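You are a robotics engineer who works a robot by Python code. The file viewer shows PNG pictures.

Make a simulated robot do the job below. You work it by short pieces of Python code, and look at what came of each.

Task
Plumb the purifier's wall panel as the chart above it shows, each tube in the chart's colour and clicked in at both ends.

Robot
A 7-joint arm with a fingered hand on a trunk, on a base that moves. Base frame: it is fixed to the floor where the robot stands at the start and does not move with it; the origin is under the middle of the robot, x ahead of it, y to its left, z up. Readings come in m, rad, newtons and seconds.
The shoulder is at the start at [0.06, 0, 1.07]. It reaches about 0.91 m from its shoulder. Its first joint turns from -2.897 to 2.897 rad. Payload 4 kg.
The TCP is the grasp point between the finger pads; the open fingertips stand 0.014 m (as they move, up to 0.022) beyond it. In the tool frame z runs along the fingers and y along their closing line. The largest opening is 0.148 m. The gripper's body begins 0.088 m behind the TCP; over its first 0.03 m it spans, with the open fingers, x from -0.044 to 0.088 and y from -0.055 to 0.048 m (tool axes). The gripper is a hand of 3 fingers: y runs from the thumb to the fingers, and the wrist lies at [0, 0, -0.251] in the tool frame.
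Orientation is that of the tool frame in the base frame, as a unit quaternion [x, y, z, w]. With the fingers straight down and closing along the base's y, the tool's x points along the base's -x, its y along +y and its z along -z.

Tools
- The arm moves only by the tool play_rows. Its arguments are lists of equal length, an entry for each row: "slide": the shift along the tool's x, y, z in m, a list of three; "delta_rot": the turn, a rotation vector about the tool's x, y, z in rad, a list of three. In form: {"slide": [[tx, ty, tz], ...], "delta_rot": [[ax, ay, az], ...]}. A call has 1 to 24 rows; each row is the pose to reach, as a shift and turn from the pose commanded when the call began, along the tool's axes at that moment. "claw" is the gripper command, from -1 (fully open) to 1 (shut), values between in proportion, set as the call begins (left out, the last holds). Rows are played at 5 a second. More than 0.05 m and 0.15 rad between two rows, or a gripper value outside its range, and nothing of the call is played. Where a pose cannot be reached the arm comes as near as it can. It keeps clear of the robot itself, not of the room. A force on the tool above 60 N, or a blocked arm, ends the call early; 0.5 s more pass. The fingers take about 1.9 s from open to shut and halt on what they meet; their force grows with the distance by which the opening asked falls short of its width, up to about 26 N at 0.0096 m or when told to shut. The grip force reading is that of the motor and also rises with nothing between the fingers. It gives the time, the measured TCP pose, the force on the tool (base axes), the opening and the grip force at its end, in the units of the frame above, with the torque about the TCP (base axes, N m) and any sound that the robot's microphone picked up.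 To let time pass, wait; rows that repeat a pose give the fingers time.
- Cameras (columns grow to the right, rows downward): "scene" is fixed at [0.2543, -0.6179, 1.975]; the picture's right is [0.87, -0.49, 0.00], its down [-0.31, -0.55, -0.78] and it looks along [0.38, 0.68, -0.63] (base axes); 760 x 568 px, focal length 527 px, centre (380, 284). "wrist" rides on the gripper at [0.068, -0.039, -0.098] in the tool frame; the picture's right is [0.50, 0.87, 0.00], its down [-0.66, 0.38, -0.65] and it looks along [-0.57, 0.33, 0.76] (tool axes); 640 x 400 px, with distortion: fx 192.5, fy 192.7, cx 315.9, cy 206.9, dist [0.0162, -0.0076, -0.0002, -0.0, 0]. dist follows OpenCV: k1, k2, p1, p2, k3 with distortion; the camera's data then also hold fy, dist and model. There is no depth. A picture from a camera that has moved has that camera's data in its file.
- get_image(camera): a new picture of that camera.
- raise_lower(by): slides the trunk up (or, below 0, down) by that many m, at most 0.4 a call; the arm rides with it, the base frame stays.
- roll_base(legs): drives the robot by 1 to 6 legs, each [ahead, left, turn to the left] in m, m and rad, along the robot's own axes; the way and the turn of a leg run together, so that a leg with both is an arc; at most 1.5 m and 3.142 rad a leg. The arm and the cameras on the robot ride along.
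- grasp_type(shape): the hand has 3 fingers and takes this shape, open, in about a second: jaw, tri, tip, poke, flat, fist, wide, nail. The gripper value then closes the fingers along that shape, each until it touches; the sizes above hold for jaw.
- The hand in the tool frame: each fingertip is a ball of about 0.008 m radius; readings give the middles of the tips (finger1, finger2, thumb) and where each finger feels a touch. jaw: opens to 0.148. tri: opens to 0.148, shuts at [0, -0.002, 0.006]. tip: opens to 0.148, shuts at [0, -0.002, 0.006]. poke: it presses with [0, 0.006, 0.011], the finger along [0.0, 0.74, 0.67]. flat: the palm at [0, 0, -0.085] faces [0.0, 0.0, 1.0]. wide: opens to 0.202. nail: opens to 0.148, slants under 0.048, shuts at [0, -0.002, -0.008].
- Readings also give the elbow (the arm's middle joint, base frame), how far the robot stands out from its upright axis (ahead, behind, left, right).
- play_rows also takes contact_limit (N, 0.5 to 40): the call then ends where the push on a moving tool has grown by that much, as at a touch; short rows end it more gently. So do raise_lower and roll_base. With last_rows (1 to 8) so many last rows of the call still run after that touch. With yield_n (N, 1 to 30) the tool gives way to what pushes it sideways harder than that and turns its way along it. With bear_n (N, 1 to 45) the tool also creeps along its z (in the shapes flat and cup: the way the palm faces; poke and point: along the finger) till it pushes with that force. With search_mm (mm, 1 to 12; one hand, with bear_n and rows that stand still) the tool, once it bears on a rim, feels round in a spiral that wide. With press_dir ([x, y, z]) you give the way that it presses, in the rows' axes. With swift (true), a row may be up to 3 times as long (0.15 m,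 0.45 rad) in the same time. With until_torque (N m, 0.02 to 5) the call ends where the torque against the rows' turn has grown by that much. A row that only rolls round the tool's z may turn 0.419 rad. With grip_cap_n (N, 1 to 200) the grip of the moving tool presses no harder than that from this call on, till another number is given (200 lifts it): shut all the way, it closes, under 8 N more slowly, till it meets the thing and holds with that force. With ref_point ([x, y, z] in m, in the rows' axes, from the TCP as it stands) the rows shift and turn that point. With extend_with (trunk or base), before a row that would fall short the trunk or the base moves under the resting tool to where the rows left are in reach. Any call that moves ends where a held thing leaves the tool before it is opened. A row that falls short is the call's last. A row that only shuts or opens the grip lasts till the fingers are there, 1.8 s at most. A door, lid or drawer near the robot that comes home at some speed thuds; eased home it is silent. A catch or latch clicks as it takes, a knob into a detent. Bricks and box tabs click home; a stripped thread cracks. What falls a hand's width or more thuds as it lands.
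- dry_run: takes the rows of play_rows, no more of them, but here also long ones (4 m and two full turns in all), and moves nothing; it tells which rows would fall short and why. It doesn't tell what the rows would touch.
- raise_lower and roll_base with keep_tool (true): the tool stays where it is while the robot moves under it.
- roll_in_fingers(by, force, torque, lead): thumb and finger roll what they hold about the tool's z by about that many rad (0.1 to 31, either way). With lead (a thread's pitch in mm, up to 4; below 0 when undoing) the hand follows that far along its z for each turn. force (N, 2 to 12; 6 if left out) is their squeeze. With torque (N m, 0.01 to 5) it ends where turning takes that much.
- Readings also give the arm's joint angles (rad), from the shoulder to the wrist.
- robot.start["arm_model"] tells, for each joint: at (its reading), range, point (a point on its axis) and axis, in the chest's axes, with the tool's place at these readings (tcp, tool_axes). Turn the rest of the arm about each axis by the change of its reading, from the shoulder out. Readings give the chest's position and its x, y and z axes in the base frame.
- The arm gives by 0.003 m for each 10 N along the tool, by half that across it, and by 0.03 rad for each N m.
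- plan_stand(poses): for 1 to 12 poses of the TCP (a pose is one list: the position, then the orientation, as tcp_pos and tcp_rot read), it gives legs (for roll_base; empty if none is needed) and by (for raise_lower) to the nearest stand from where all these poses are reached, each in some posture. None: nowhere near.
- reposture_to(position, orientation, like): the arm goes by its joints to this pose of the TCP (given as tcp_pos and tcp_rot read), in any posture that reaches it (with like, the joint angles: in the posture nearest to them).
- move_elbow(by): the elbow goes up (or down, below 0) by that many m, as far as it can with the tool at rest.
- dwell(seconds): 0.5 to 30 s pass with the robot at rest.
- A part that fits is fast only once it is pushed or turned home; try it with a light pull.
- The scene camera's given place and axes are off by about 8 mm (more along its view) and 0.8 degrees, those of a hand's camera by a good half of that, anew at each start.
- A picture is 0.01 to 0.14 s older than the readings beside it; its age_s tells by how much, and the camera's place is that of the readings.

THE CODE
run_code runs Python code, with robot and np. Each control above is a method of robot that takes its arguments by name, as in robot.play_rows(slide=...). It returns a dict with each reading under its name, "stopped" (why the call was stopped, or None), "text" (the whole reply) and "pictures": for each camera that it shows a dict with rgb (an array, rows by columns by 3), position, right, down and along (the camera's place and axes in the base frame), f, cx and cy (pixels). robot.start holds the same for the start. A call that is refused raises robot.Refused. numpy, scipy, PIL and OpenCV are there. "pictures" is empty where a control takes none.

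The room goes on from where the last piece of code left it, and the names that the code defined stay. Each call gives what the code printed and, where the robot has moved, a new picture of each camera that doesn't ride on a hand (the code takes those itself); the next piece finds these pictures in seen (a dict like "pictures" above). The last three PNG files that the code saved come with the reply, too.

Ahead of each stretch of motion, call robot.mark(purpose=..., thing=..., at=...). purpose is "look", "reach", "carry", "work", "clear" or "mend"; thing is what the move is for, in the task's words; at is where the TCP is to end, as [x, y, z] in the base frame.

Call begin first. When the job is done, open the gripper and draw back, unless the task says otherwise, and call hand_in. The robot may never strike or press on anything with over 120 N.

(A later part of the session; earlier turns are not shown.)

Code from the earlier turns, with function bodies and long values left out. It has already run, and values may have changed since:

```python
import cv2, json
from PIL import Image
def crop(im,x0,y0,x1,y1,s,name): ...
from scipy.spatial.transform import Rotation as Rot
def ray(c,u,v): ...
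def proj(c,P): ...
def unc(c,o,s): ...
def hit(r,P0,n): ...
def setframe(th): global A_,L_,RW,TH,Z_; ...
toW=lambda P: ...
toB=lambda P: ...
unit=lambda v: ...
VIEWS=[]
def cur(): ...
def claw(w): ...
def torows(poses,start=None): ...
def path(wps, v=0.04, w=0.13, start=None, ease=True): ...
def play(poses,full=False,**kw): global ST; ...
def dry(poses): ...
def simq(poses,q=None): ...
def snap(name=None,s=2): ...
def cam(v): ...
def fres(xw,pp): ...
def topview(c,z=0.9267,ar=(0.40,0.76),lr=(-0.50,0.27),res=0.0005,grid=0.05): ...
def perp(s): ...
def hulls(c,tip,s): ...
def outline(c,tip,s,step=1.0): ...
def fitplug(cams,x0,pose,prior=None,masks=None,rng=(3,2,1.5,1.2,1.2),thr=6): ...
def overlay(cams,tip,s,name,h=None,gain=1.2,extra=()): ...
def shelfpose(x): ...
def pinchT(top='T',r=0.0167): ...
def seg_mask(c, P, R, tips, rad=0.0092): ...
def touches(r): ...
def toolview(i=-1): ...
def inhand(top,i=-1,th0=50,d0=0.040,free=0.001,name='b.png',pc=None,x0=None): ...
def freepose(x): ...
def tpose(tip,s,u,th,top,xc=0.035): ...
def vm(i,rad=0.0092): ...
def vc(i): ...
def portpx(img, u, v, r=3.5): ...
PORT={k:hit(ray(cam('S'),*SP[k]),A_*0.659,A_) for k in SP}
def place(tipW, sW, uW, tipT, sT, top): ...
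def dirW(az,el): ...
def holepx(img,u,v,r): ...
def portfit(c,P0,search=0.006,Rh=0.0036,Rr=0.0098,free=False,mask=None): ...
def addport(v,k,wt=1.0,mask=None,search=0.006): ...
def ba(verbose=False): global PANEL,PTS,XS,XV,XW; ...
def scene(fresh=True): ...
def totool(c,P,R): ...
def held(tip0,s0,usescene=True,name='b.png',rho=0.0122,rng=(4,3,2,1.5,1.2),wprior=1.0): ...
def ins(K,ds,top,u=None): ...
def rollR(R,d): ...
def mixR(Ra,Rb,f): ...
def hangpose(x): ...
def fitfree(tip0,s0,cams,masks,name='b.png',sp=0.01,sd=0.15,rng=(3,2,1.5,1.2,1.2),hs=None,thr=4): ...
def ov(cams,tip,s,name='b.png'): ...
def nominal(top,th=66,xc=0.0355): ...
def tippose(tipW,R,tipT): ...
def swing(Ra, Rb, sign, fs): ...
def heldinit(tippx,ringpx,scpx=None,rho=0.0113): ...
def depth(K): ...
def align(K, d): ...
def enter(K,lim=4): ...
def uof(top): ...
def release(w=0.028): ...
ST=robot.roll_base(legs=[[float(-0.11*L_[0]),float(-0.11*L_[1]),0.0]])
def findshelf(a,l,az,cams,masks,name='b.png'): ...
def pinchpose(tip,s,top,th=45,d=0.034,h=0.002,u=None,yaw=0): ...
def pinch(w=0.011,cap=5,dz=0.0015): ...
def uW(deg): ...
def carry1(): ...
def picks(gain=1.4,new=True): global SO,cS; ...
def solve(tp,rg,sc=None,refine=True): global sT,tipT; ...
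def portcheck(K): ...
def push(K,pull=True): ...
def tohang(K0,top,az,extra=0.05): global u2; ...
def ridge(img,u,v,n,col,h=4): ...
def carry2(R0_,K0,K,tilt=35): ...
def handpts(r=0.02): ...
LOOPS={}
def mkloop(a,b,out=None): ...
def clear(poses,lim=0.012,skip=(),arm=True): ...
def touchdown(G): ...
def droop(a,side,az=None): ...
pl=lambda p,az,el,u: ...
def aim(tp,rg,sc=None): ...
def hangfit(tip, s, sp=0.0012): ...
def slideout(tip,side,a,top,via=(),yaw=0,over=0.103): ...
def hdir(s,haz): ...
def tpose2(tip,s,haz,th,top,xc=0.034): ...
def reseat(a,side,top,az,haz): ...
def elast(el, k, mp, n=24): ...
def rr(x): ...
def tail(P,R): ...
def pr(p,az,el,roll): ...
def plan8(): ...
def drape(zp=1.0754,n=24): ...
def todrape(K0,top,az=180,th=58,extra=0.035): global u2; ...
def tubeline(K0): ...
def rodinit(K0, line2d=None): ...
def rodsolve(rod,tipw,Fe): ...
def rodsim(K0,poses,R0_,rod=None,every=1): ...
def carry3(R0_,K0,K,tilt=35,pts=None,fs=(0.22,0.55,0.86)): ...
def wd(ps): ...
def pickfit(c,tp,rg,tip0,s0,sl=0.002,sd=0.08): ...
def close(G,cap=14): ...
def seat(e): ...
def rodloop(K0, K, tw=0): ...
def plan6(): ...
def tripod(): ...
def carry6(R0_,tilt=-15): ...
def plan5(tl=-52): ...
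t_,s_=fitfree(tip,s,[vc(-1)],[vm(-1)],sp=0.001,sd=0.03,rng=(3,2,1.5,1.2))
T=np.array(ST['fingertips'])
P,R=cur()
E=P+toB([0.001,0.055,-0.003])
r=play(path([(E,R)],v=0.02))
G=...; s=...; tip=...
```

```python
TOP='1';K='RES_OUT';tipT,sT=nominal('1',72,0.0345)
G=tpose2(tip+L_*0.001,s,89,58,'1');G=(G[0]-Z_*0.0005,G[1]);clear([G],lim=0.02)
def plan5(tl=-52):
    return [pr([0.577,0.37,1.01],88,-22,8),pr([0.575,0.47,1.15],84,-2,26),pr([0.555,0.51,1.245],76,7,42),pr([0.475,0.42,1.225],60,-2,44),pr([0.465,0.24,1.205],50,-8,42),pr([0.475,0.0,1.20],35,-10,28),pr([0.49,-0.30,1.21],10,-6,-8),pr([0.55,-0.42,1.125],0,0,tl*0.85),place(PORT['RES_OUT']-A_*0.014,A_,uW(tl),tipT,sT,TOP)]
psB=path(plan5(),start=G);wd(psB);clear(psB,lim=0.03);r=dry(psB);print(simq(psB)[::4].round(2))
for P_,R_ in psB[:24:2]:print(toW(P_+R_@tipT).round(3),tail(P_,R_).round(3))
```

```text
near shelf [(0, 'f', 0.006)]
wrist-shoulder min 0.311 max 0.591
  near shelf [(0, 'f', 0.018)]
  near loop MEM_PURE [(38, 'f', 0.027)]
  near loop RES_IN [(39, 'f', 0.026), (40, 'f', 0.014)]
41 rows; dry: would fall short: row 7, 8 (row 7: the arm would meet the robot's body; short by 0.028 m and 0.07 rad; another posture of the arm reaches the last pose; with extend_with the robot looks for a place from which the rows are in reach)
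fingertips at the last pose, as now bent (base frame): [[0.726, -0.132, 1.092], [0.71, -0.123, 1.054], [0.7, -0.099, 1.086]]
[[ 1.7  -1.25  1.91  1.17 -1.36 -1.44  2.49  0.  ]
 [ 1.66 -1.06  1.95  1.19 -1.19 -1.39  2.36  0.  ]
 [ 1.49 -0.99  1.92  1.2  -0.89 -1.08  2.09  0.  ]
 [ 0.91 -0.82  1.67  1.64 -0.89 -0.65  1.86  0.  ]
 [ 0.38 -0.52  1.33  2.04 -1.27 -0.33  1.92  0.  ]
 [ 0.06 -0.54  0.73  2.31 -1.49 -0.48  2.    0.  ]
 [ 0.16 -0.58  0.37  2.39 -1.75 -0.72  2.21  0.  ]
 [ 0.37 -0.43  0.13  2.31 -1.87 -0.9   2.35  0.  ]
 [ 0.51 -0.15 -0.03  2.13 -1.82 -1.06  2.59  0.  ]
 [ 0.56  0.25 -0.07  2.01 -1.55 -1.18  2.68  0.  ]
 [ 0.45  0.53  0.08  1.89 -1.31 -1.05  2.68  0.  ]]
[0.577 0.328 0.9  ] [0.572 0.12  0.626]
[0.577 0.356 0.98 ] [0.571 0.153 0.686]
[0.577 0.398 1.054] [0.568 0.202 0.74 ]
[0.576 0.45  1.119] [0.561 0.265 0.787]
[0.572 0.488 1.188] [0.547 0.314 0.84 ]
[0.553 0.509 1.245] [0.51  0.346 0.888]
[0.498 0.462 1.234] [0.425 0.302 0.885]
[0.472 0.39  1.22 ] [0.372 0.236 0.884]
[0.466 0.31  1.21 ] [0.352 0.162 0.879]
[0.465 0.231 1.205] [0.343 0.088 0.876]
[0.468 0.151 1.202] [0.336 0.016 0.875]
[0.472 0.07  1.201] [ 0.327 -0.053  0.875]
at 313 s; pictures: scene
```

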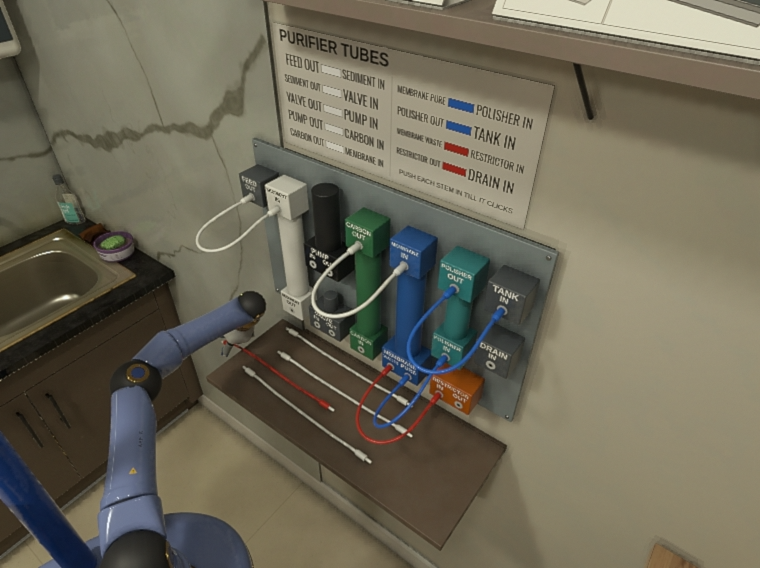

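```python
def plan5(tl=-52,az=80,ro=24):
    return [pr([0.577,0.37,1.01],88,-22,8),pr([0.575,0.47,1.15],86,-2,22),pr([0.55,0.505,1.24],82,8,34),pr([0.455,0.44,1.215],az,0,ro),pr([0.435,0.25,1.195],az-12,-6,ro),pr([0.46,0.0,1.195],42,-10,22),pr([0.49,-0.30,1.21],12,-6,-8),pr([0.55,-0.42,1.125],0,0,tl*0.85),place(PORT['RES_OUT']-A_*0.014,A_,uW(tl),tipT,sT,TOP)]
for az,ro in((78,28),(86,22)):
    psB=path(plan5(az=az,ro=ro),start=G);wd(psB);clear(psB,lim=0.03);r=dry(psB);r=robot.dry_run(**torows(psB[:24]));print(r['text'][:200])
    for P_,R_ in psB[8:24:2]:print(toW(P_+R_@tipT).round(3),tail(P_,R_).round(3))
```

```text
wrist-shoulder min 0.314 max 0.600
  near shelf [(0, 'f', 0.018)]
  near loop MEM_PURE [(38, 'f', 0.027)]
  near loop RES_IN [(39, 'f', 0.026), (40, 'f', 0.014)]
41 rows; dry: would fall short: row 13 (row 13: joint 3, 7 at its end (1 is at the shoulder); short by 0.077 m and 0.175 rad; another posture of the arm reaches the last pose; with extend_with the robot looks for a place from which the rows are in reach)
fingertips at the last pose, as now bent (base frame): [[0.726, -0.132, 1.092], [0.71, -0.123, 1.054], [0.7, -0.099, 1.086]]
every row is in reach
fingertips at the last pose, as now bent (base frame): [[0.395, 0.185, 1.221], [0.42, 0.159, 1.2], [0.383, 0.171, 1.184]]
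[0.57  0.487 1.19 ] [0.554 0.313 0.841]
[0.53  0.499 1.237] [0.504 0.332 0.879]
[0.467 0.457 1.22 ] [0.433 0.285 0.872]
[0.442 0.386 1.205] [0.395 0.208 0.868]
[0.435 0.307 1.197] [0.373 0.133 0.863]
[0.436 0.228 1.195] [0.355 0.061 0.862]
[0.444 0.147 1.195] [ 0.341 -0.01   0.865]
[0.453 0.066 1.195] [ 0.328 -0.077  0.867]
wrist-shoulder min 0.314 max 0.601
  near shelf [(0, 'f', 0.018)]
  near loop MEM_PURE [(37, 'f', 0.027)]
  near loop RES_IN [(38, 'f', 0.026), (39, 'f', 0.014)]
40 rows; dry: would fall short: row 12, 13 (row 12: joint 3, 7 at its end (1 is at the shoulder); short by 0.019 m and 0.052 rad; another posture of the arm reaches the last pose; with extend_with the robot looks for a place from which the rows are in reach)
fingertips at the last pose, as now bent (base frame): [[0.726, -0.132, 1.092], [0.71, -0.123, 1.054], [0.7, -0.099, 1.086]]
would fall short: row 24 (row 24: joint 3, 7 at its end (1 is at the shoulder); short by 0.019 m and 0.052 rad; another posture of the arm reaches the last pose; with extend_with the robot looks for a
[0.57  0.489 1.196] [0.551 0.316 0.846]
[0.522 0.495 1.236] [0.5   0.327 0.878]
[0.459 0.447 1.217] [0.445 0.27  0.871]
[0.438 0.371 1.203] [0.422 0.188 0.867]
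[0.433 0.291 1.196] [0.396 0.109 0.862]
[0.439 0.209 1.195] [0.372 0.035 0.863]
[0.447 0.126 1.194] [ 0.348 -0.034  0.865]
[0.456 0.041 1.195] [ 0.327 -0.098  0.868]
at 313 s; pictures: scene
```

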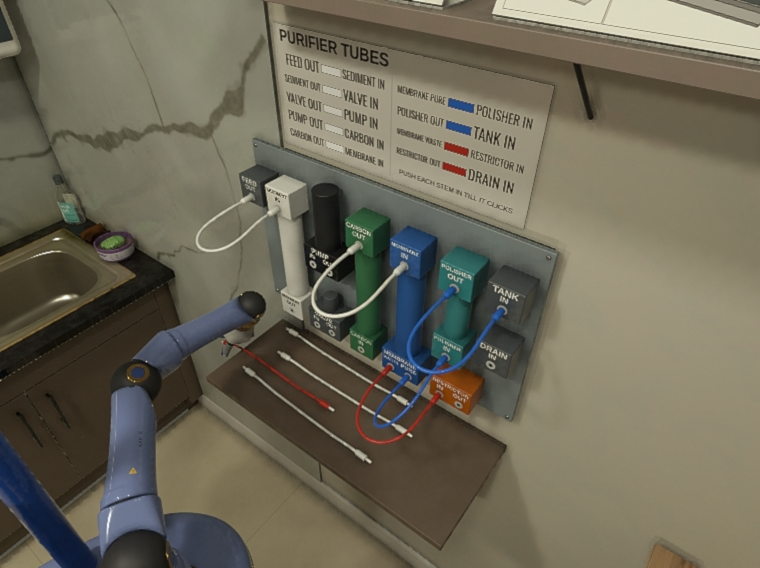

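```python
def plan5(az4=76,ro4=32,az5=60,ro5=40,az6=30,ro6=40,ro7=10,a6=0.48,tl=-52):
    return [pr([0.577,0.37,1.01],88,-22,8),pr([0.575,0.47,1.15],86,-2,22),pr([0.55,0.505,1.24],82,8,34),pr([0.455,0.44,1.215],az4,0,ro4),pr([0.445,0.25,1.195],az5,-6,ro5),pr([a6,0.0,1.205],az6,-10,ro6),pr([0.495,-0.30,1.21],6,-6,ro7),pr([0.55,-0.42,1.125],0,0,tl*0.75),place(PORT['RES_OUT']-A_*0.014,A_,uW(tl),tipT,sT,TOP)]
import itertools
for az5,ro5,az6,ro6,ro7 in itertools.product((50,64),(30,48),(15,32),(25,48),(10,)):
    psB=path(plan5(az5=az5,ro5=ro5,az6=az6,ro6=ro6,ro7=ro7),start=G)
    t=robot.dry_run(**torows(psB[::-1][::2][::-1]))['text'];print(az5,ro5,az6,ro6,ro7,len(psB),t[:110].split('\n')[0])
```

```text
50 30 15 25 10 42 would fall short: row 7 (row 7: the arm would meet the robot's body; short by 0.047 m and 0.105 rad; another p
50 30 15 48 10 42 every row is in reach
50 30 32 25 10 42 every row is in reach
50 30 32 48 10 43 would fall short: row 7 (row 7: the arm would meet the robot's body; short by 0.01 m and 0.017 rad; another po
50 48 15 25 10 42 every row is in reach
50 48 15 48 10 42 every row is in reach
50 48 32 25 10 42 every row is in reach
50 48 32 48 10 42 would fall short: row 7, 8, 9, 10, 11, 12, 13, 14, 15, 16, 17, 18, 19, 20, 21 (row 7: the arm would meet the r
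64 30 15 25 10 43 would fall short: row 11 (row 11: joint 3 at its end (1 is at the shoulder); short by 0.051 m and 0.209 rad; a
64 30 15 48 10 43 would fall short: row 7, 11 (row 7: the arm would meet the robot's body; short by 0.02 m and 0.035 rad; anothe
64 30 32 25 10 42 every row is in reach
64 30 32 48 10 42 every row is in reach
64 48 15 25 10 44 every row is in reach
64 48 15 48 10 43 would fall short: row 7, 8, 9, 10, 11, 12, 13, 14, 15, 16, 17, 18, 19, 20, 21, 22 (row 7: the arm would meet t
64 48 32 25 10 42 every row is in reach
64 48 32 48 10 42 every row is in reach
at 313 s; pictures: scene
```

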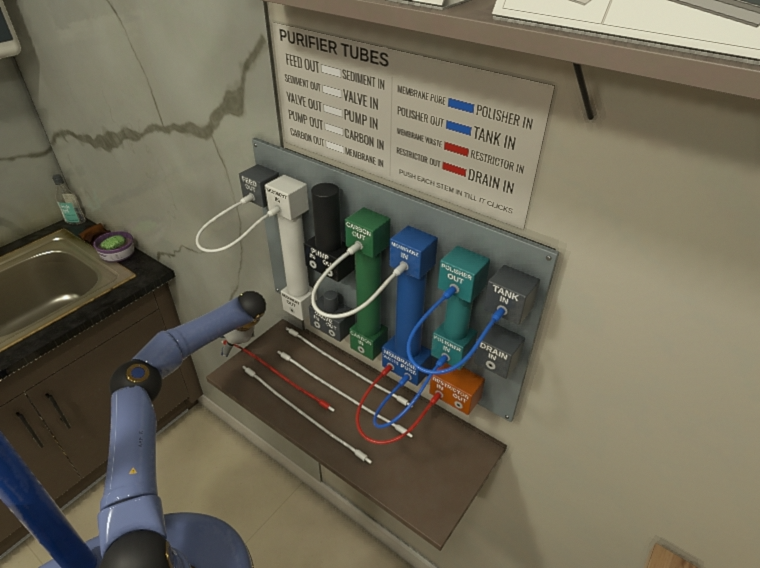

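```python
W5=dict(az4=80,ro4=26,az5=64,ro5=42,az6=32,ro6=38,ro7=10)
psB=path(plan5(**W5),start=G);wd(psB);clear(psB,lim=0.025)
t1=robot.dry_run(**torows(psB[:22]))['text'];t2=robot.dry_run(**torows(psB[::-1][::2][::-1]))['text'];print(t1[:100],t2[:100])
if 'every row' in t1 and 'every row' in t2:
    robot.mark(purpose='reach',thing='red tube collar',at=G[0].tolist())
    ok=close(G,cap=13);q_=tripod();print(ok)
    if ok and q_>0.7:
        wB=plan5(**W5);psB=path(wB);robot.mark(purpose='carry',thing='red tube to RESTRICTOR OUT',at=wB[-1][0].tolist())
        r=play(psB[:22]);tripod()
        if not r['stopped']:
            t2=robot.dry_run(**torows(psB[22:]))['text'];print(t2[:200])
            if 'every row' in t2:r=play(psB[22:]);tripod()
        snap('a.png');picks(new=False)
    else: crop(VIEWS[-1]['rgb'],0,0,640,400,2,'a.png')
```

```text
wrist-shoulder min 0.305 max 0.600
  near shelf [(0, 'f', 0.018)]
  near loop RES_IN [(41, 'f', 0.014)]
every row is in reach
fingertips at the last pose, as now bent (base frame): [[0.369, 0.257, 1.222], every row is in reach
fingertips at the last pose, as now bent (base frame): [[0.726, -0.132, 1.092]
t 314.5 stopped None | W [0.5775 0.2915 0.905 ] F(W) [-0.3  0.1  0. ] M [ 0.02  0.01 -0.01] w 0.0125 gf 13.5 q [1.707, -1.286, 1.892, 1.143, -1.377, -1.45, 2.515]
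    mean force : [0.12, 0.01, -0.25]
    touch : [[0.0067, 0.0037, 0.0072], [-0.0073, 0.0029, 0.0038], [-0.0003, -0.0061, 0.0039]]
    joints allow a turn about the tool's z of : [0.349, -5.585]
tips [[0.0111, 0.0075, 0.0047], [-0.0115, 0.007, 0.0055], [-0.0004, -0.0108, 0.0047]]
sides [0.0226 0.021  0.0216]
base 0.0210 height 0.0195 ratio 0.93
True
t 320.8 stopped None | W [0.4357 0.0695 1.2048] F(W) [-0.1  0.2 -0.4] M [-0.   -0.03  0.02] w 0.0112 gf 13.3 q [1.435, 0.597, 2.555, 2.424, 1.4, -0.344, -1.367]
    touch : [[0.0065, 0.0024, 0.0065], [-0.0067, 0.0015, 0.0047], [-0.0008, -0.0074, 0.0051]]
    joints allow a turn about the tool's z of : [4.538, -1.571]
base 0.0215 height 0.0178 ratio 0.83
every row is in reach
fingertips at the last pose, as now bent (base frame): [[0.716, -0.126, 1.086], [0.707, -0.123, 1.067], [0.704, -0.11, 1.084]]
t 325.7 stopped None | W [ 0.6015 -0.3901  1.0807] F(W) [ 0.2 -0.1 -0.2] M [ 0.02 -0.08  0.03] w 0.0112 gf 12.9 q [1.318, 1.55, 1.721, 1.888, 1.859, -0.339, -1.388]
    touch : [[0.0039, 0.0048, 0.0051], [-0.0095, 0.0038, 0.0051], [-0.0016, -0.004, 0.0055]]
    joints allow a turn about the tool's z of : [5.236, -1.571]
base 0.0207 height 0.0158 ratio 0.76
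at 327 s; pictures: scene, a.png, p.png
```

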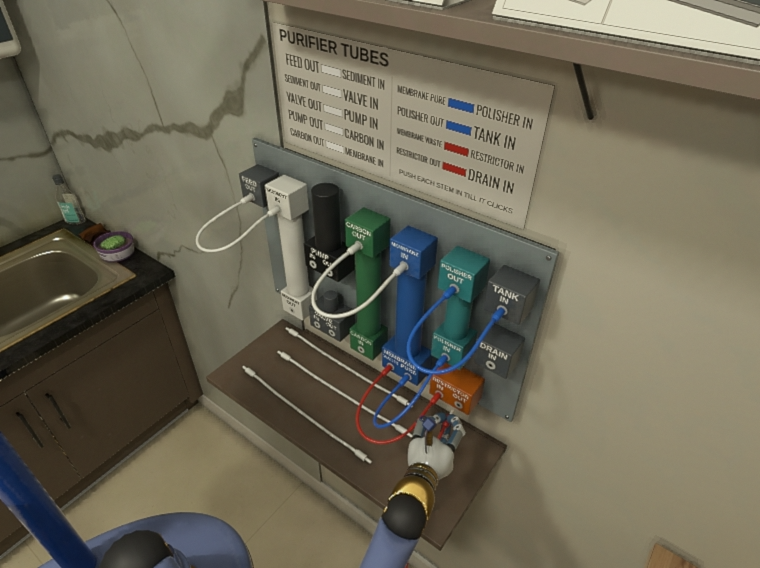

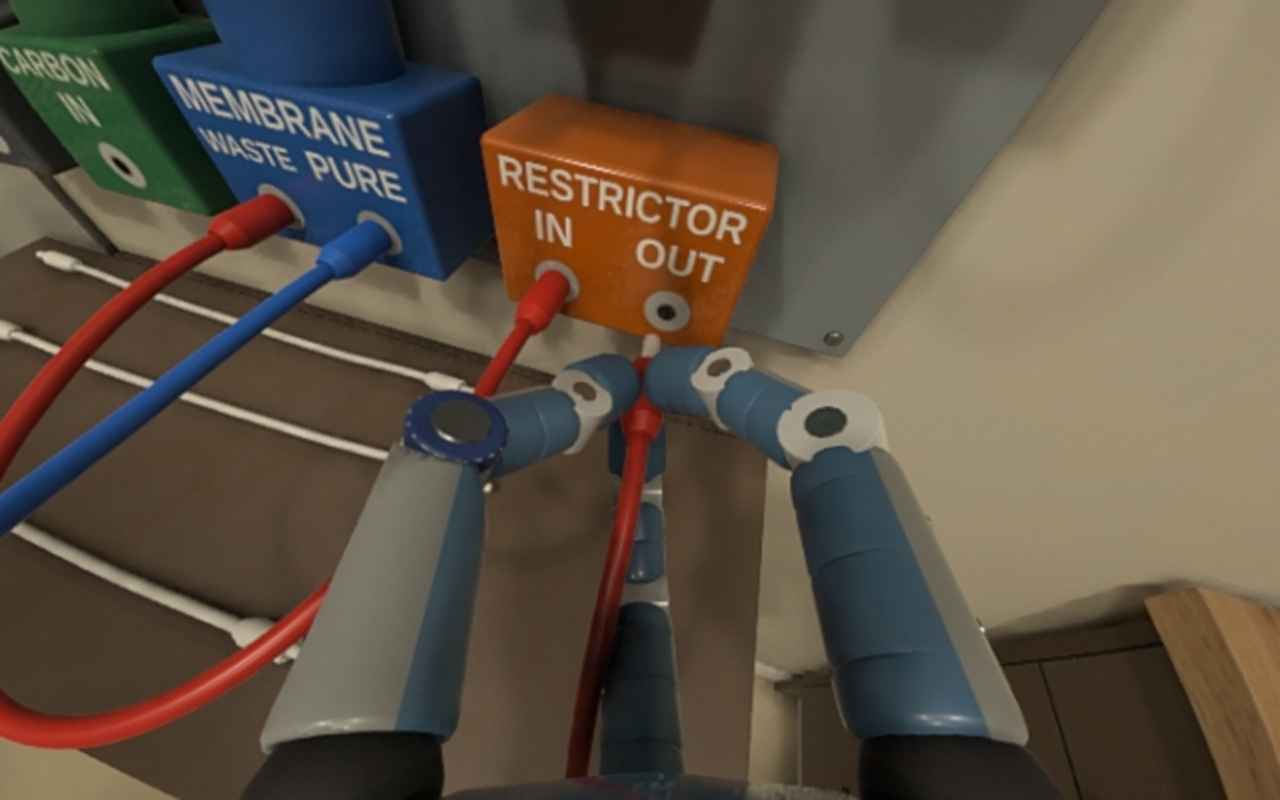

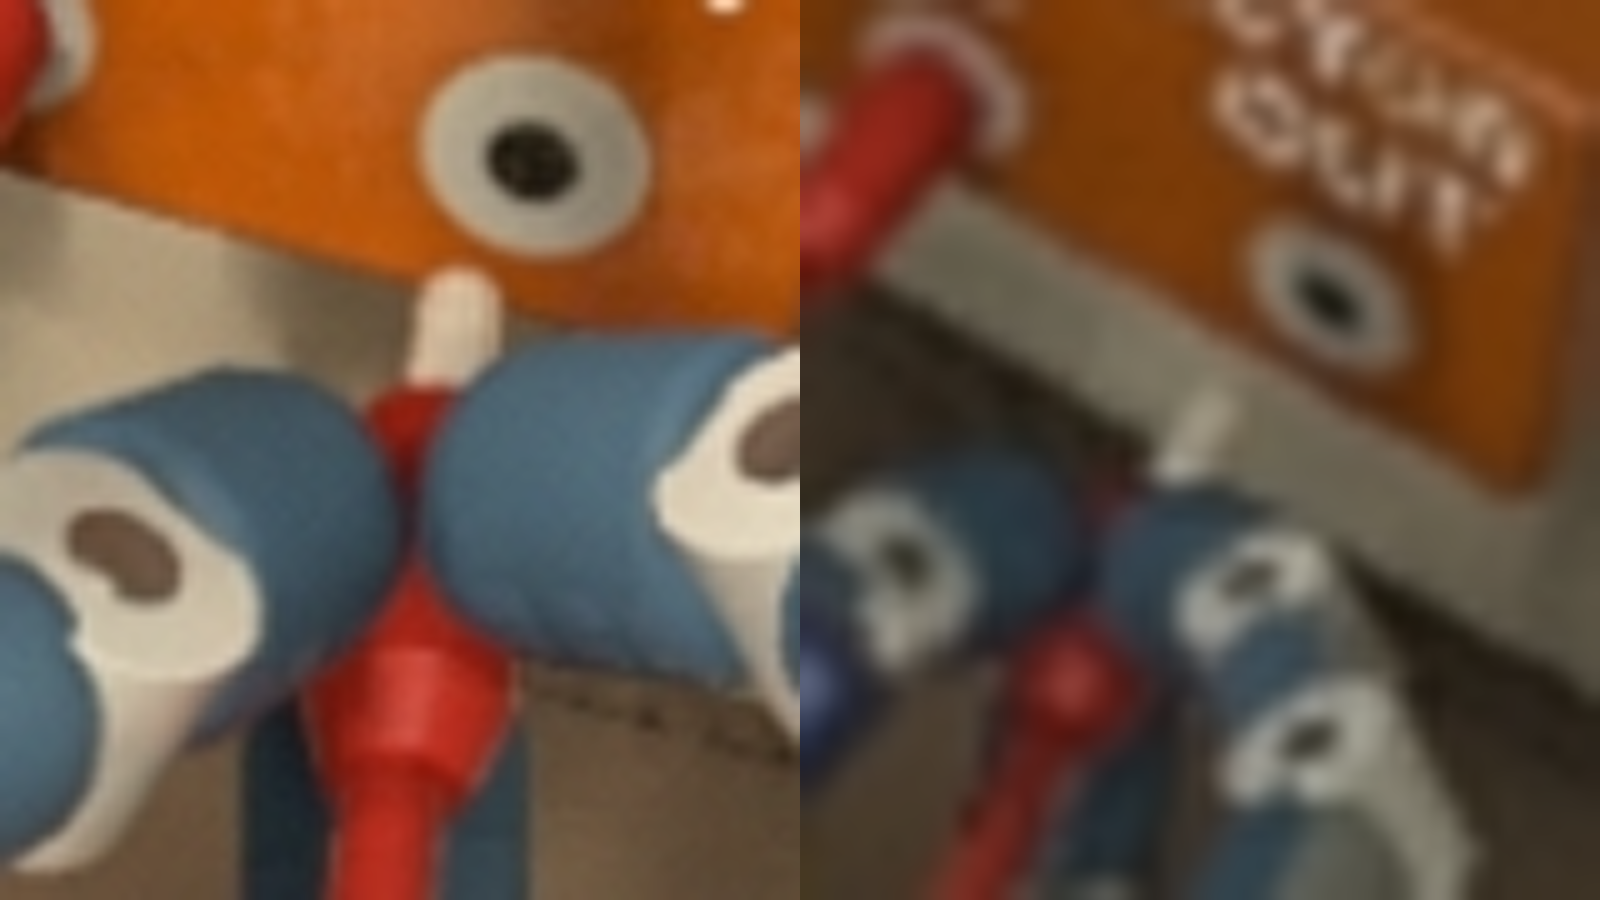

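```python
solve((459,300),(392,795),(1218,402));e=portcheck(K);print(tipT,sT)
```

```text
[-1.3 -0.1  1.4  0.  -0.6 -0.  -1.3 -0.2  0.2  0. ]
init [0.0054 0.0026 0.0367] [0.2335 0.0114 0.9723]
fit n [64] rms 0.46 sd [0.0002 0.0001 0.0002 0.0065 0.0041]
tipT [0.0057 0.003  0.0363] sT [0.2371 0.0065 0.9715] theta 76.3 d [0.0103 0.0113 0.0125] ax [-0.0308 -0.034  -0.0331]
  tip W [ 0.638  -0.3859  1.0776] dir W [0.9887 0.148  0.0222]
off [-0.0181  0.0017  0.0021] dir [0.989  0.1464 0.0195]
port seen off map [-0.      0.0001  0.0024] 0.14
[0.0055 0.0028 0.0365] [0.2353 0.009  0.9719]
at 327 s; pictures: c.png, b.png
```

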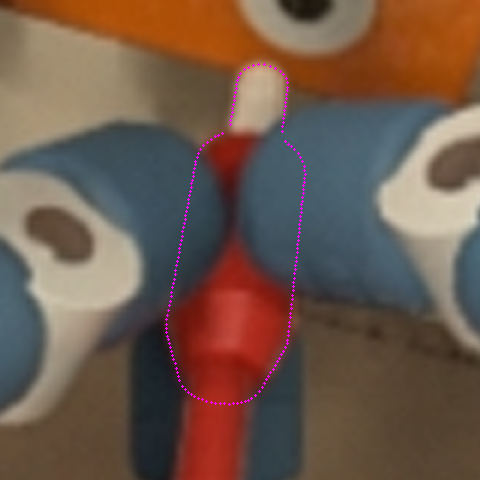

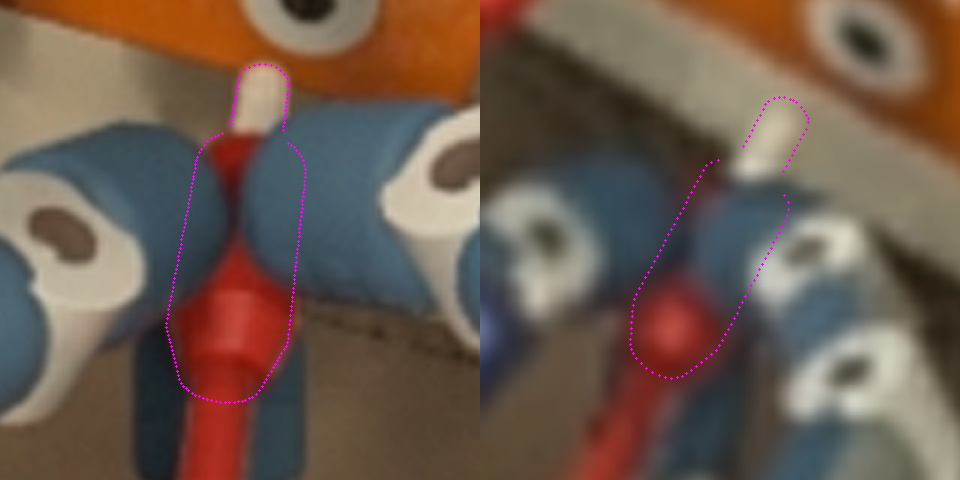

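```python
F=align(K,-0.005);clear([F,(F[0]+A_*0.021,F[1])],lim=0.02,skip=('RES',))
sn=seat(e);tripod()
```

```text
near loop RES_IN [(0, 'f', 0.012), (1, 'f', 0.011)]
  near loop MEM_PURE [(0, 'c', 0.019), (1, 'c', 0.016)]
t 328.9 stopped None | W [ 0.6213 -0.3867  1.0794] F(W) [-1.2 -0.8 -1.3] M [-0.03 -0.05 -0.02] w 0.0111 gf 13.0 q [1.189, 0.885, 1.22, 1.948, 2.082, 0.284, -1.087]
    touch : [[0.0041, 0.0025, 0.0068], [-0.0086, 0.0048, 0.0048], [-0.0011, -0.0042, 0.0047]]
    joints allow a turn about the tool's z of : [5.061, -2.269]
depth [ 0.0018 -0.0007 -0.0014]
base 0.0207 height 0.0159 ratio 0.76
at 329 s; pictures: scene, a.png
```

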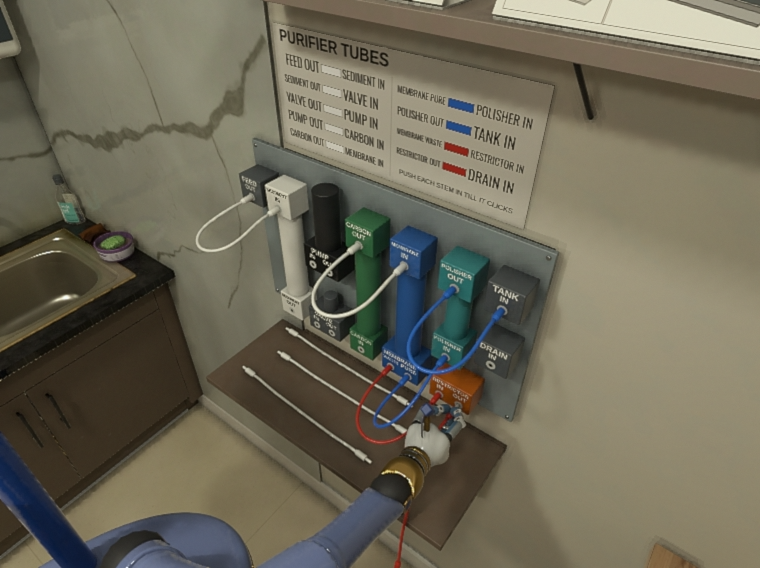

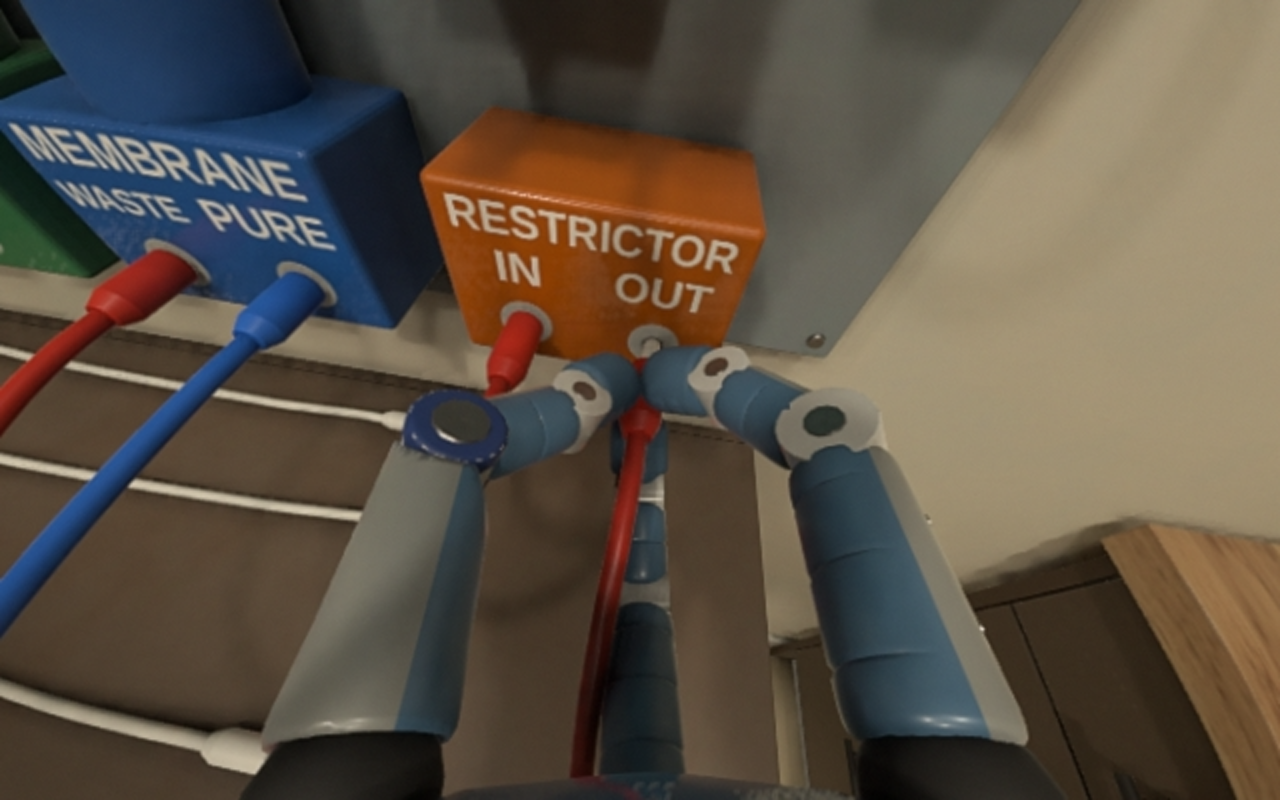

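```python
picks()
```

```text
at 334 s; pictures: p.png
```

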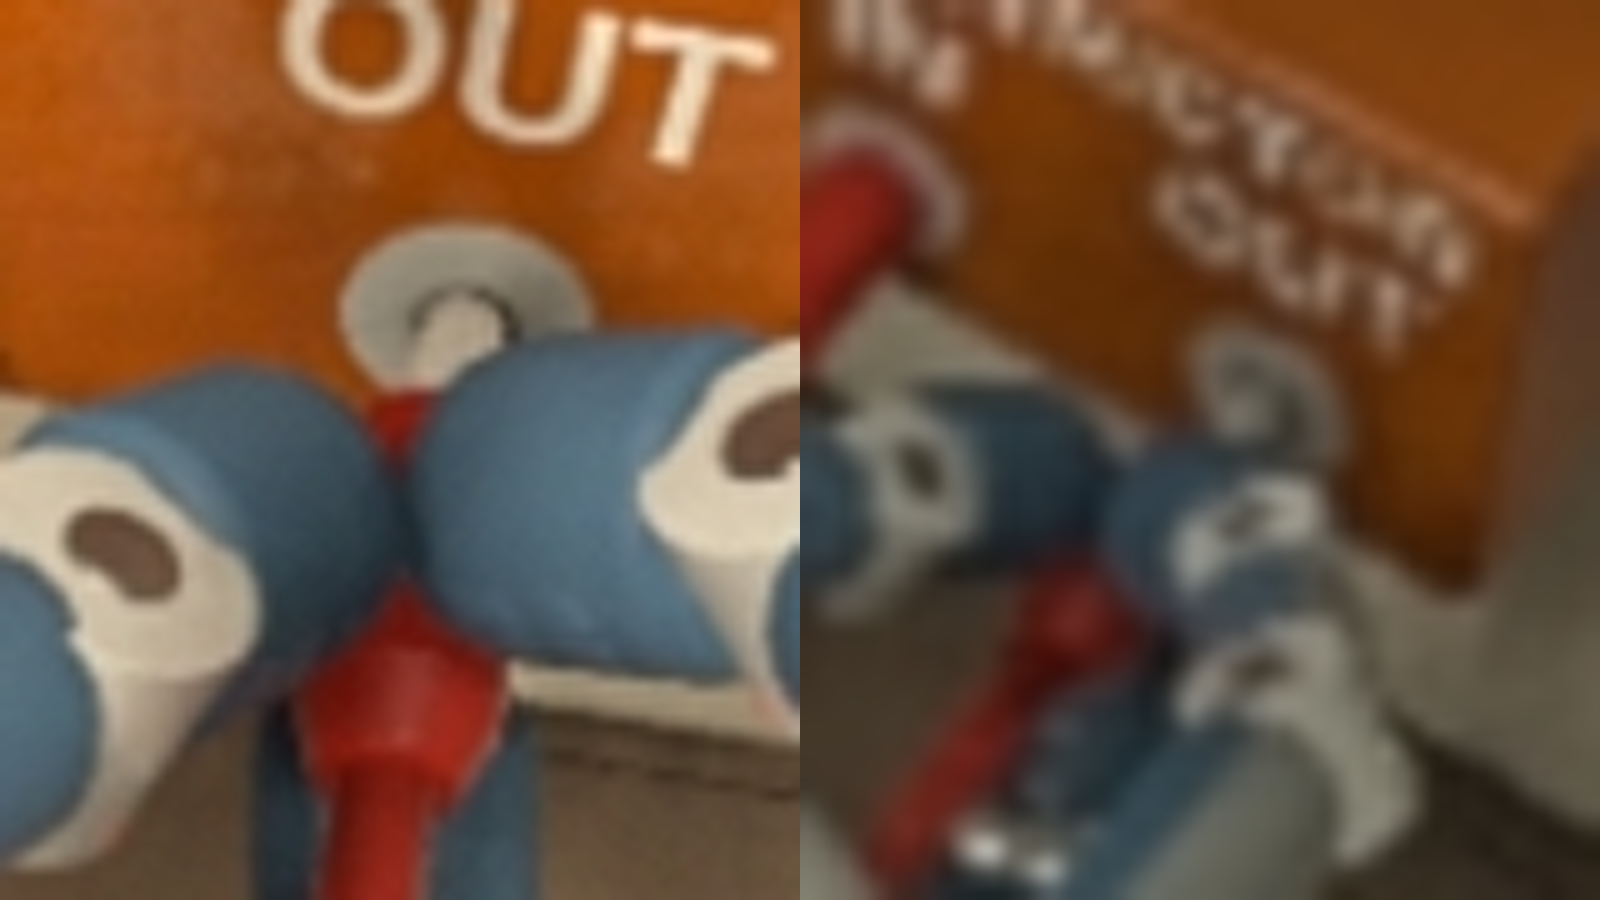

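```python
sn=push(K);tripod();snap('a.png')
```

```text
t 339.5 stopped None | W [ 0.638  -0.3864  1.0819] F(W) [-16.9  -1.2  -1.7] M [-0.01  0.04 -0.01] w 0.0114 gf 13.0 q [1.129, 0.894, 1.194, 1.894, 2.086, 0.269, -1.08]
    touch : [[0.0033, 0.0037, 0.0066], [-0.01, 0.005, 0.0048], [-0.0013, -0.003, 0.0037]]
    joints allow a turn about the tool's z of : [4.887, -2.443]
    heard : snap
depth [ 0.0185 -0.0003  0.001 ]
SNAP
t 340.3 stopped None | W [ 0.6358 -0.3857  1.0814] F(W) [ 9.8 -3.4 -0.4] M [-0.01 -0.07 -0.04] w 0.0103 gf 12.5 q [1.148, 0.88, 1.196, 1.918, 2.086, 0.288, -1.077]
    touch : [[0.0042, 0.0026, 0.0058], [-0.009, 0.006, 0.0047], [-0.0013, -0.003, 0.0047]]
    joints allow a turn about the tool's z of : [5.061, -2.269]
pull depth [0.0163 0.0004 0.0007]
base 0.0211 height 0.0170 ratio 0.81
at 340 s; pictures: scene, a.png
```

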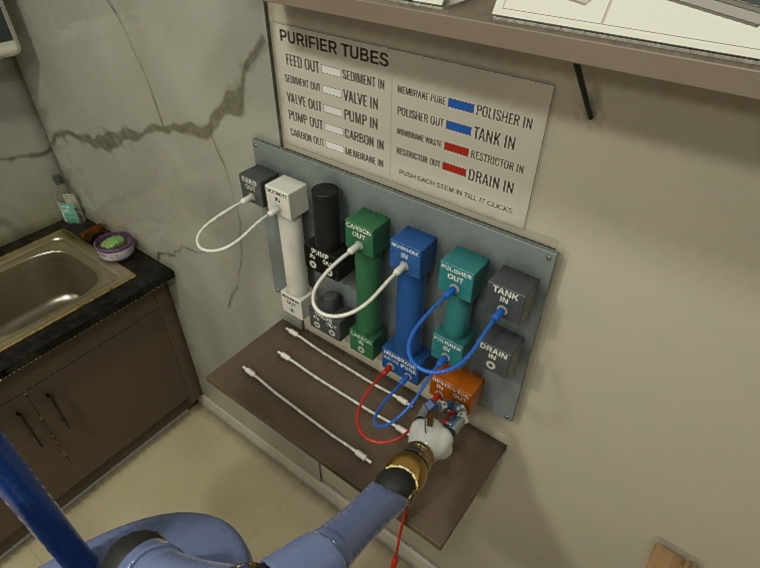

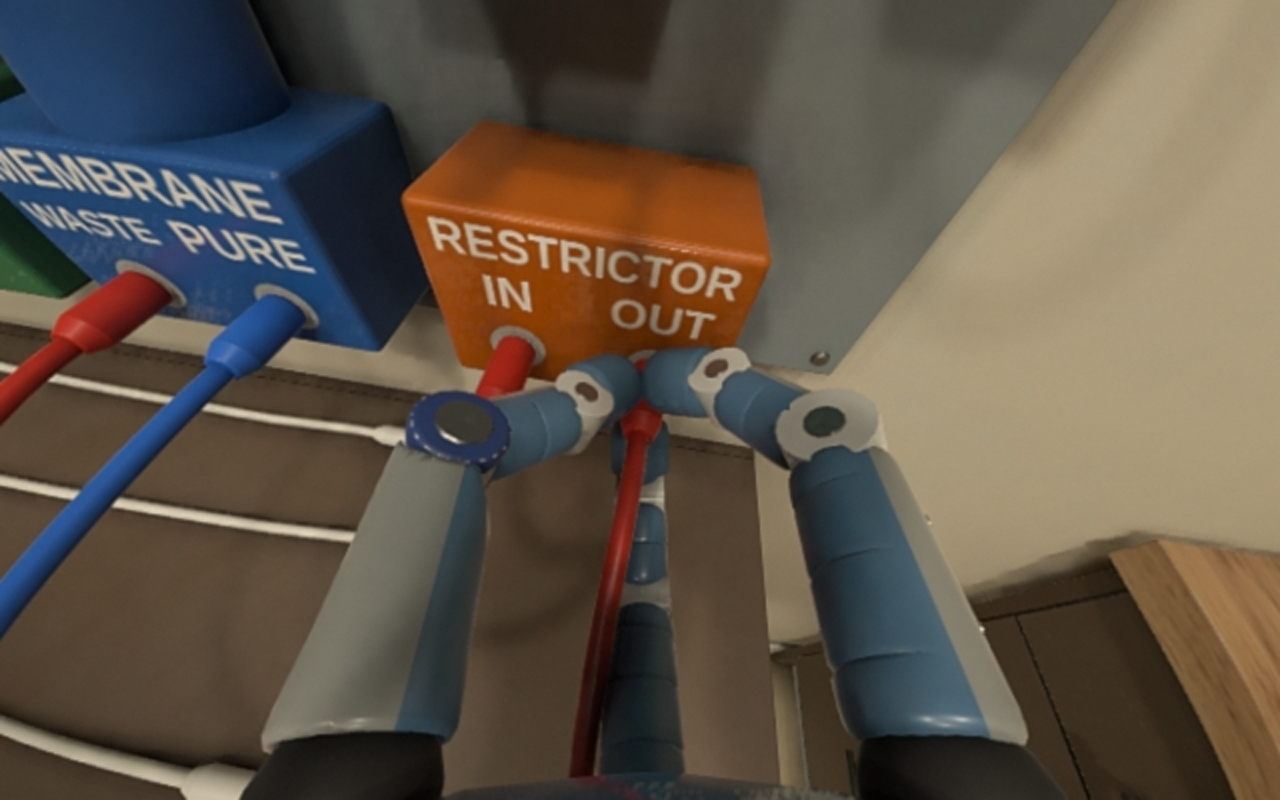

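```python
K0,K='RES_OUT','DRAIN_IN';cS=scene()
P,R=cur();u=uof(TOP);u2=dirW(186,0)
tip=toB([0.398,-0.385,0.783]);s=unit(toB([-0.25,0,-0.97]));G2=tpose(tip,s,u2,63,'1',0.034);pre=(G2[0]+u2*0.03+Z_*0.012,G2[1])
print('short',np.degrees(Rot.from_matrix(R.T@G2[1]).as_rotvec()).round(0))
Rs=[mixR(R,G2[1],f) for f in(0.3,0.75)]
wpsA=[(P+u*0.03+Z_*0.012-A_*0.03,R),(toB([0.50,-0.43,1.10]),Rs[0]),(toB([0.39,-0.41,0.97]),Rs[1]),pre]
psA=path(wpsA);wd(psA);LOOPS['t']=tubeline(K0)[3:];clear(psA+[G2],lim=0.015);LOOPS.pop('t')
old=(tipT,sT);tipT,sT=nominal('1',72,0.0345)
def carry9(R0_,tilt=10):
    F=place(PORT[K]-A_*0.014,A_,uW(tilt),tipT,sT,TOP);Rs=swing(R0_,F[1],-1,(0.25,0.55,0.85))
    return [tippose(toB(p_),R_,tipT) for p_,R_ in zip(([0.385,-0.49,0.91],[0.47,-0.56,1.08],[0.585,-0.49,1.21]),Rs)]+[F]
p2=path(carry9(G2[1]),start=G2);wd(p2);Xs=rodsim(K0,p2,G2[1],every=2);clear(p2,arm=False,lim=0.025);r=dry(psA+[G2]+p2)
tipT,sT=old
im=cv2.resize(cS['rgb'][490:568,370:430],None,fx=10,fy=10,interpolation=cv2.INTER_CUBIC)
for q in proj(cS,np.array([tip-s*d for d in(0,0.016,0.046)]+[toB([0.4455,-0.385,0.92])])):cv2.circle(im,(int((q[0]-370+.5)*10),int((q[1]-490+.5)*10)),3,(0,255,255),-1)
Image.fromarray(im).save('a.png')
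```

```text
short [-79.  -6. 111.]
wrist-shoulder min 0.341 max 0.440
  near RES [(0, 'f', 0.013)]
  near loop t [(0, 'f', 0.008), (20, 'f', 0.011), (21, 'f', 0.012)]
turn [  68.   62. -159.]
wrist-shoulder min 0.373 max 0.490
0 [ 0.398 -0.394  0.792] hand gap 0.009 p low over shelf 0.037 F/w 0.14 bend 10 twist -1 a min 0.403
2 [ 0.387 -0.432  0.832] hand gap 0.003 p low over shelf 0.090 F/w 0.37 bend 6 twist -3 a min 0.390
4 [ 0.383 -0.465  0.873] hand gap 0.004 p low over shelf 0.128 F/w 0.44 bend 8 twist -1 a min 0.384
6 [ 0.386 -0.493  0.915] hand gap 0.009 p low over shelf 0.143 F/w 0.44 bend 9 twist 6 a min 0.382
8 [ 0.399 -0.52   0.961] hand gap 0.013 p low over shelf 0.154 F/w 0.43 bend 11 twist 19 a min 0.386
10 [ 0.423 -0.543  1.008] hand gap 0.016 p low over shelf 0.157 F/w 0.42 bend 12 twist 36 a min 0.397
12 [ 0.452 -0.558  1.054] hand gap 0.018 p low over shelf 0.156 F/w 0.39 bend 13 twist 54 a min 0.410
14 [ 0.48  -0.559  1.095] hand gap 0.020 p low over shelf 0.155 F/w 0.35 bend 13 twist 70 a min 0.419
16 [ 0.51  -0.546  1.136] hand gap 0.021 p low over shelf 0.154 F/w 0.32 bend 13 twist 88 a min 0.429
18 [ 0.542 -0.524  1.173] hand gap 0.021 p low over shelf 0.154 F/w 0.29 bend 14 twist 107 a min 0.440
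20 [ 0.573 -0.499  1.202] hand gap 0.020 p low over shelf 0.154 F/w 0.25 bend 14 twist 123 a min 0.452
22 [ 0.604 -0.474  1.221] hand gap 0.019 p low over shelf 0.155 F/w 0.23 bend 14 twist 132 a min 0.465
24 [ 0.635 -0.446  1.234] hand gap 0.016 p low over shelf 0.155 F/w 0.20 bend 14 twist 137 a min 0.478
25 [ 0.642 -0.439  1.235] hand gap 0.016 p low over shelf 0.156 F/w 0.20 bend 14 twist 138 a min 0.483
  near shelf [(0, 'f', 0.019), (1, 'f', 0.016), (2, 'f', 0.018), (3, 'f', 0.024)]
48 rows; dry: every row is in reach
fingertips at the last pose, as now bent (base frame): [[0.726, -0.165, 1.244], [0.73, -0.182, 1.23], [0.721, -0.163, 1.23]]
at 340 s; pictures: scene, a.png
```

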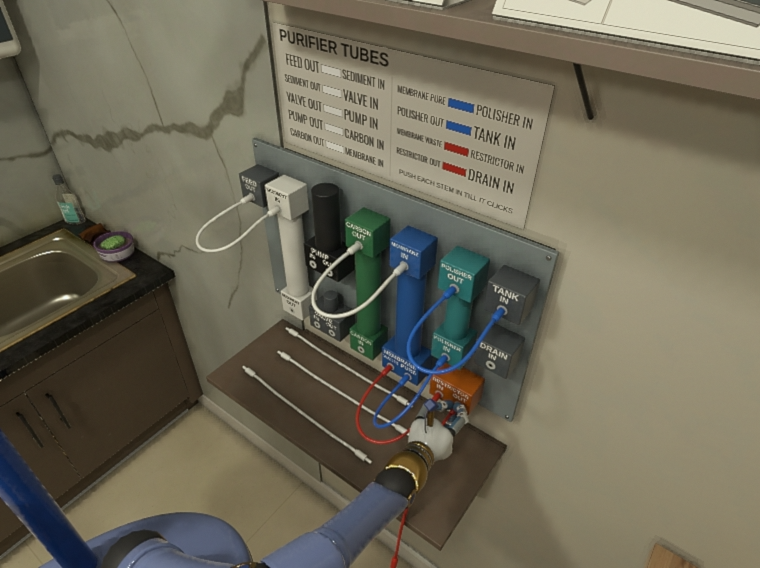

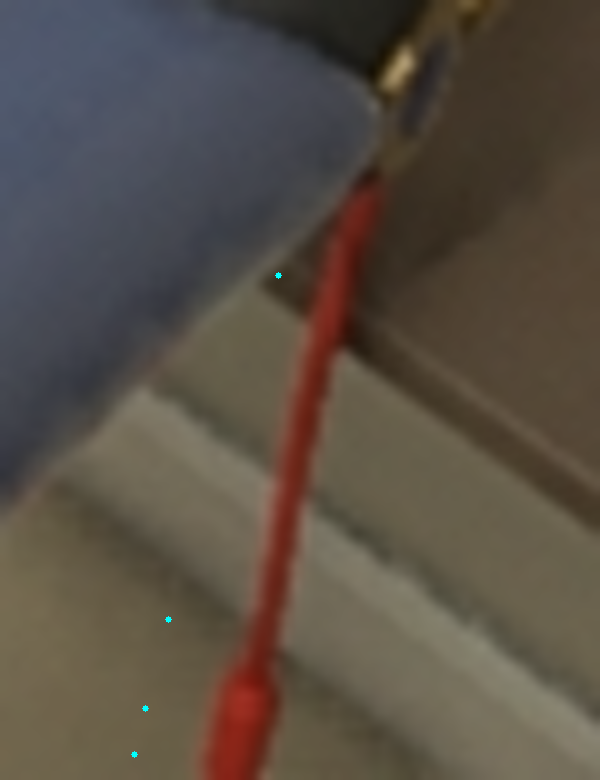

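```python
rgS=ray(cS,*unc((252,680),(370,490),10));ring=hit(rgS,Z_*0.828,Z_);ed=hit(ray(cS,*unc((330,310),(370,490),10)),Z_*0.92,Z_);print(toW(ring),toW(ed))
s=unit(toB([-0.25,-0.05,-0.97]));tip=ring+0.046*s
P,R=cur();u=uof(TOP);G2=tpose(tip,s,u2,63,'1',0.034);pre=(G2[0]+u2*0.028+Z_*0.012,G2[1])
robot.mark(purpose='clear',thing='red tube in RESTRICTOR OUT',at=(P+u*0.03+Z_*0.012-A_*0.03).tolist())
r=play([(P-A_*0.001*i,R) for i in(0,0,1)],claw=claw(0.026));print(ST['fingertips']);P,R=cur()
Rs=[mixR(R,G2[1],f) for f in(0.3,0.75)]
wpsA=[(P+u*0.03+Z_*0.012-A_*0.03,R),(toB([0.50,-0.435,1.105]),Rs[0]),(toB([0.385,-0.425,0.97]),Rs[1]),pre]
psA=path(wpsA);robot.mark(purpose='reach',thing='free end of the red tube',at=G2[0].tolist())
r=play(psA[:3])
if not r['stopped']:r=play(psA[3:],claw=claw(0.034))
snap('a.png');ov([vc(-1),cS],tip,s,'c.png')
t_,s_=fitfree(tip,s,[vc(-1)],[vm(-1,0.0105)],sp=0.002,sd=0.05,rng=(5,3,2,1.5,1.2))
```

```text
[ 0.41   -0.4068  0.828 ] [ 0.446  -0.3979  0.92  ]
t 343.4 stopped None | W [ 0.6298 -0.3852  1.0815] F(W) [-0.1  0.1  0.8] M [0.01 0.03 0.  ] w 0.0267 gf 0.1 q [1.161, 0.874, 1.201, 1.929, 2.075, 0.29, -1.066]
    joints allow a turn about the tool's z of : [5.061, -2.269]
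[[0.0186, 0.0111, 0.0062], [-0.0178, 0.0113, 0.0057], [-0.0003, -0.0203, 0.0048]]
t 344.5 stopped None | W [ 0.5604 -0.4221  1.1103] F(W) [-0.1  0.2 -0.4] M [-0.01  0.01 -0.02] w 0.0272 gf 0.1 q [1.468, 0.894, 1.429, 2.028, 1.892, 0.138, -0.82]
    joints allow a turn about the tool's z of : [4.887, -2.443]
t 348.6 stopped None | W [ 0.3799 -0.4102  0.8327] F(W) [-0.3  0.9  0.2] M [-0.01  0.03 -0.01] w 0.0339 gf 0.1 q [1.056, 0.679, 0.791, 2.114, 2.417, -0.463, 0.763]
    joints allow a turn about the tool's z of : [2.618, -4.189]
fit n [82] rms 0.38 sd [0.0003 0.0008 0.0009 0.0235 0.0423]
tip W [ 0.3973 -0.4075  0.7819] dir W [-0.4159 -0.1392 -0.8987]
at 349 s; pictures: scene, a.png, c.png, b.png
```

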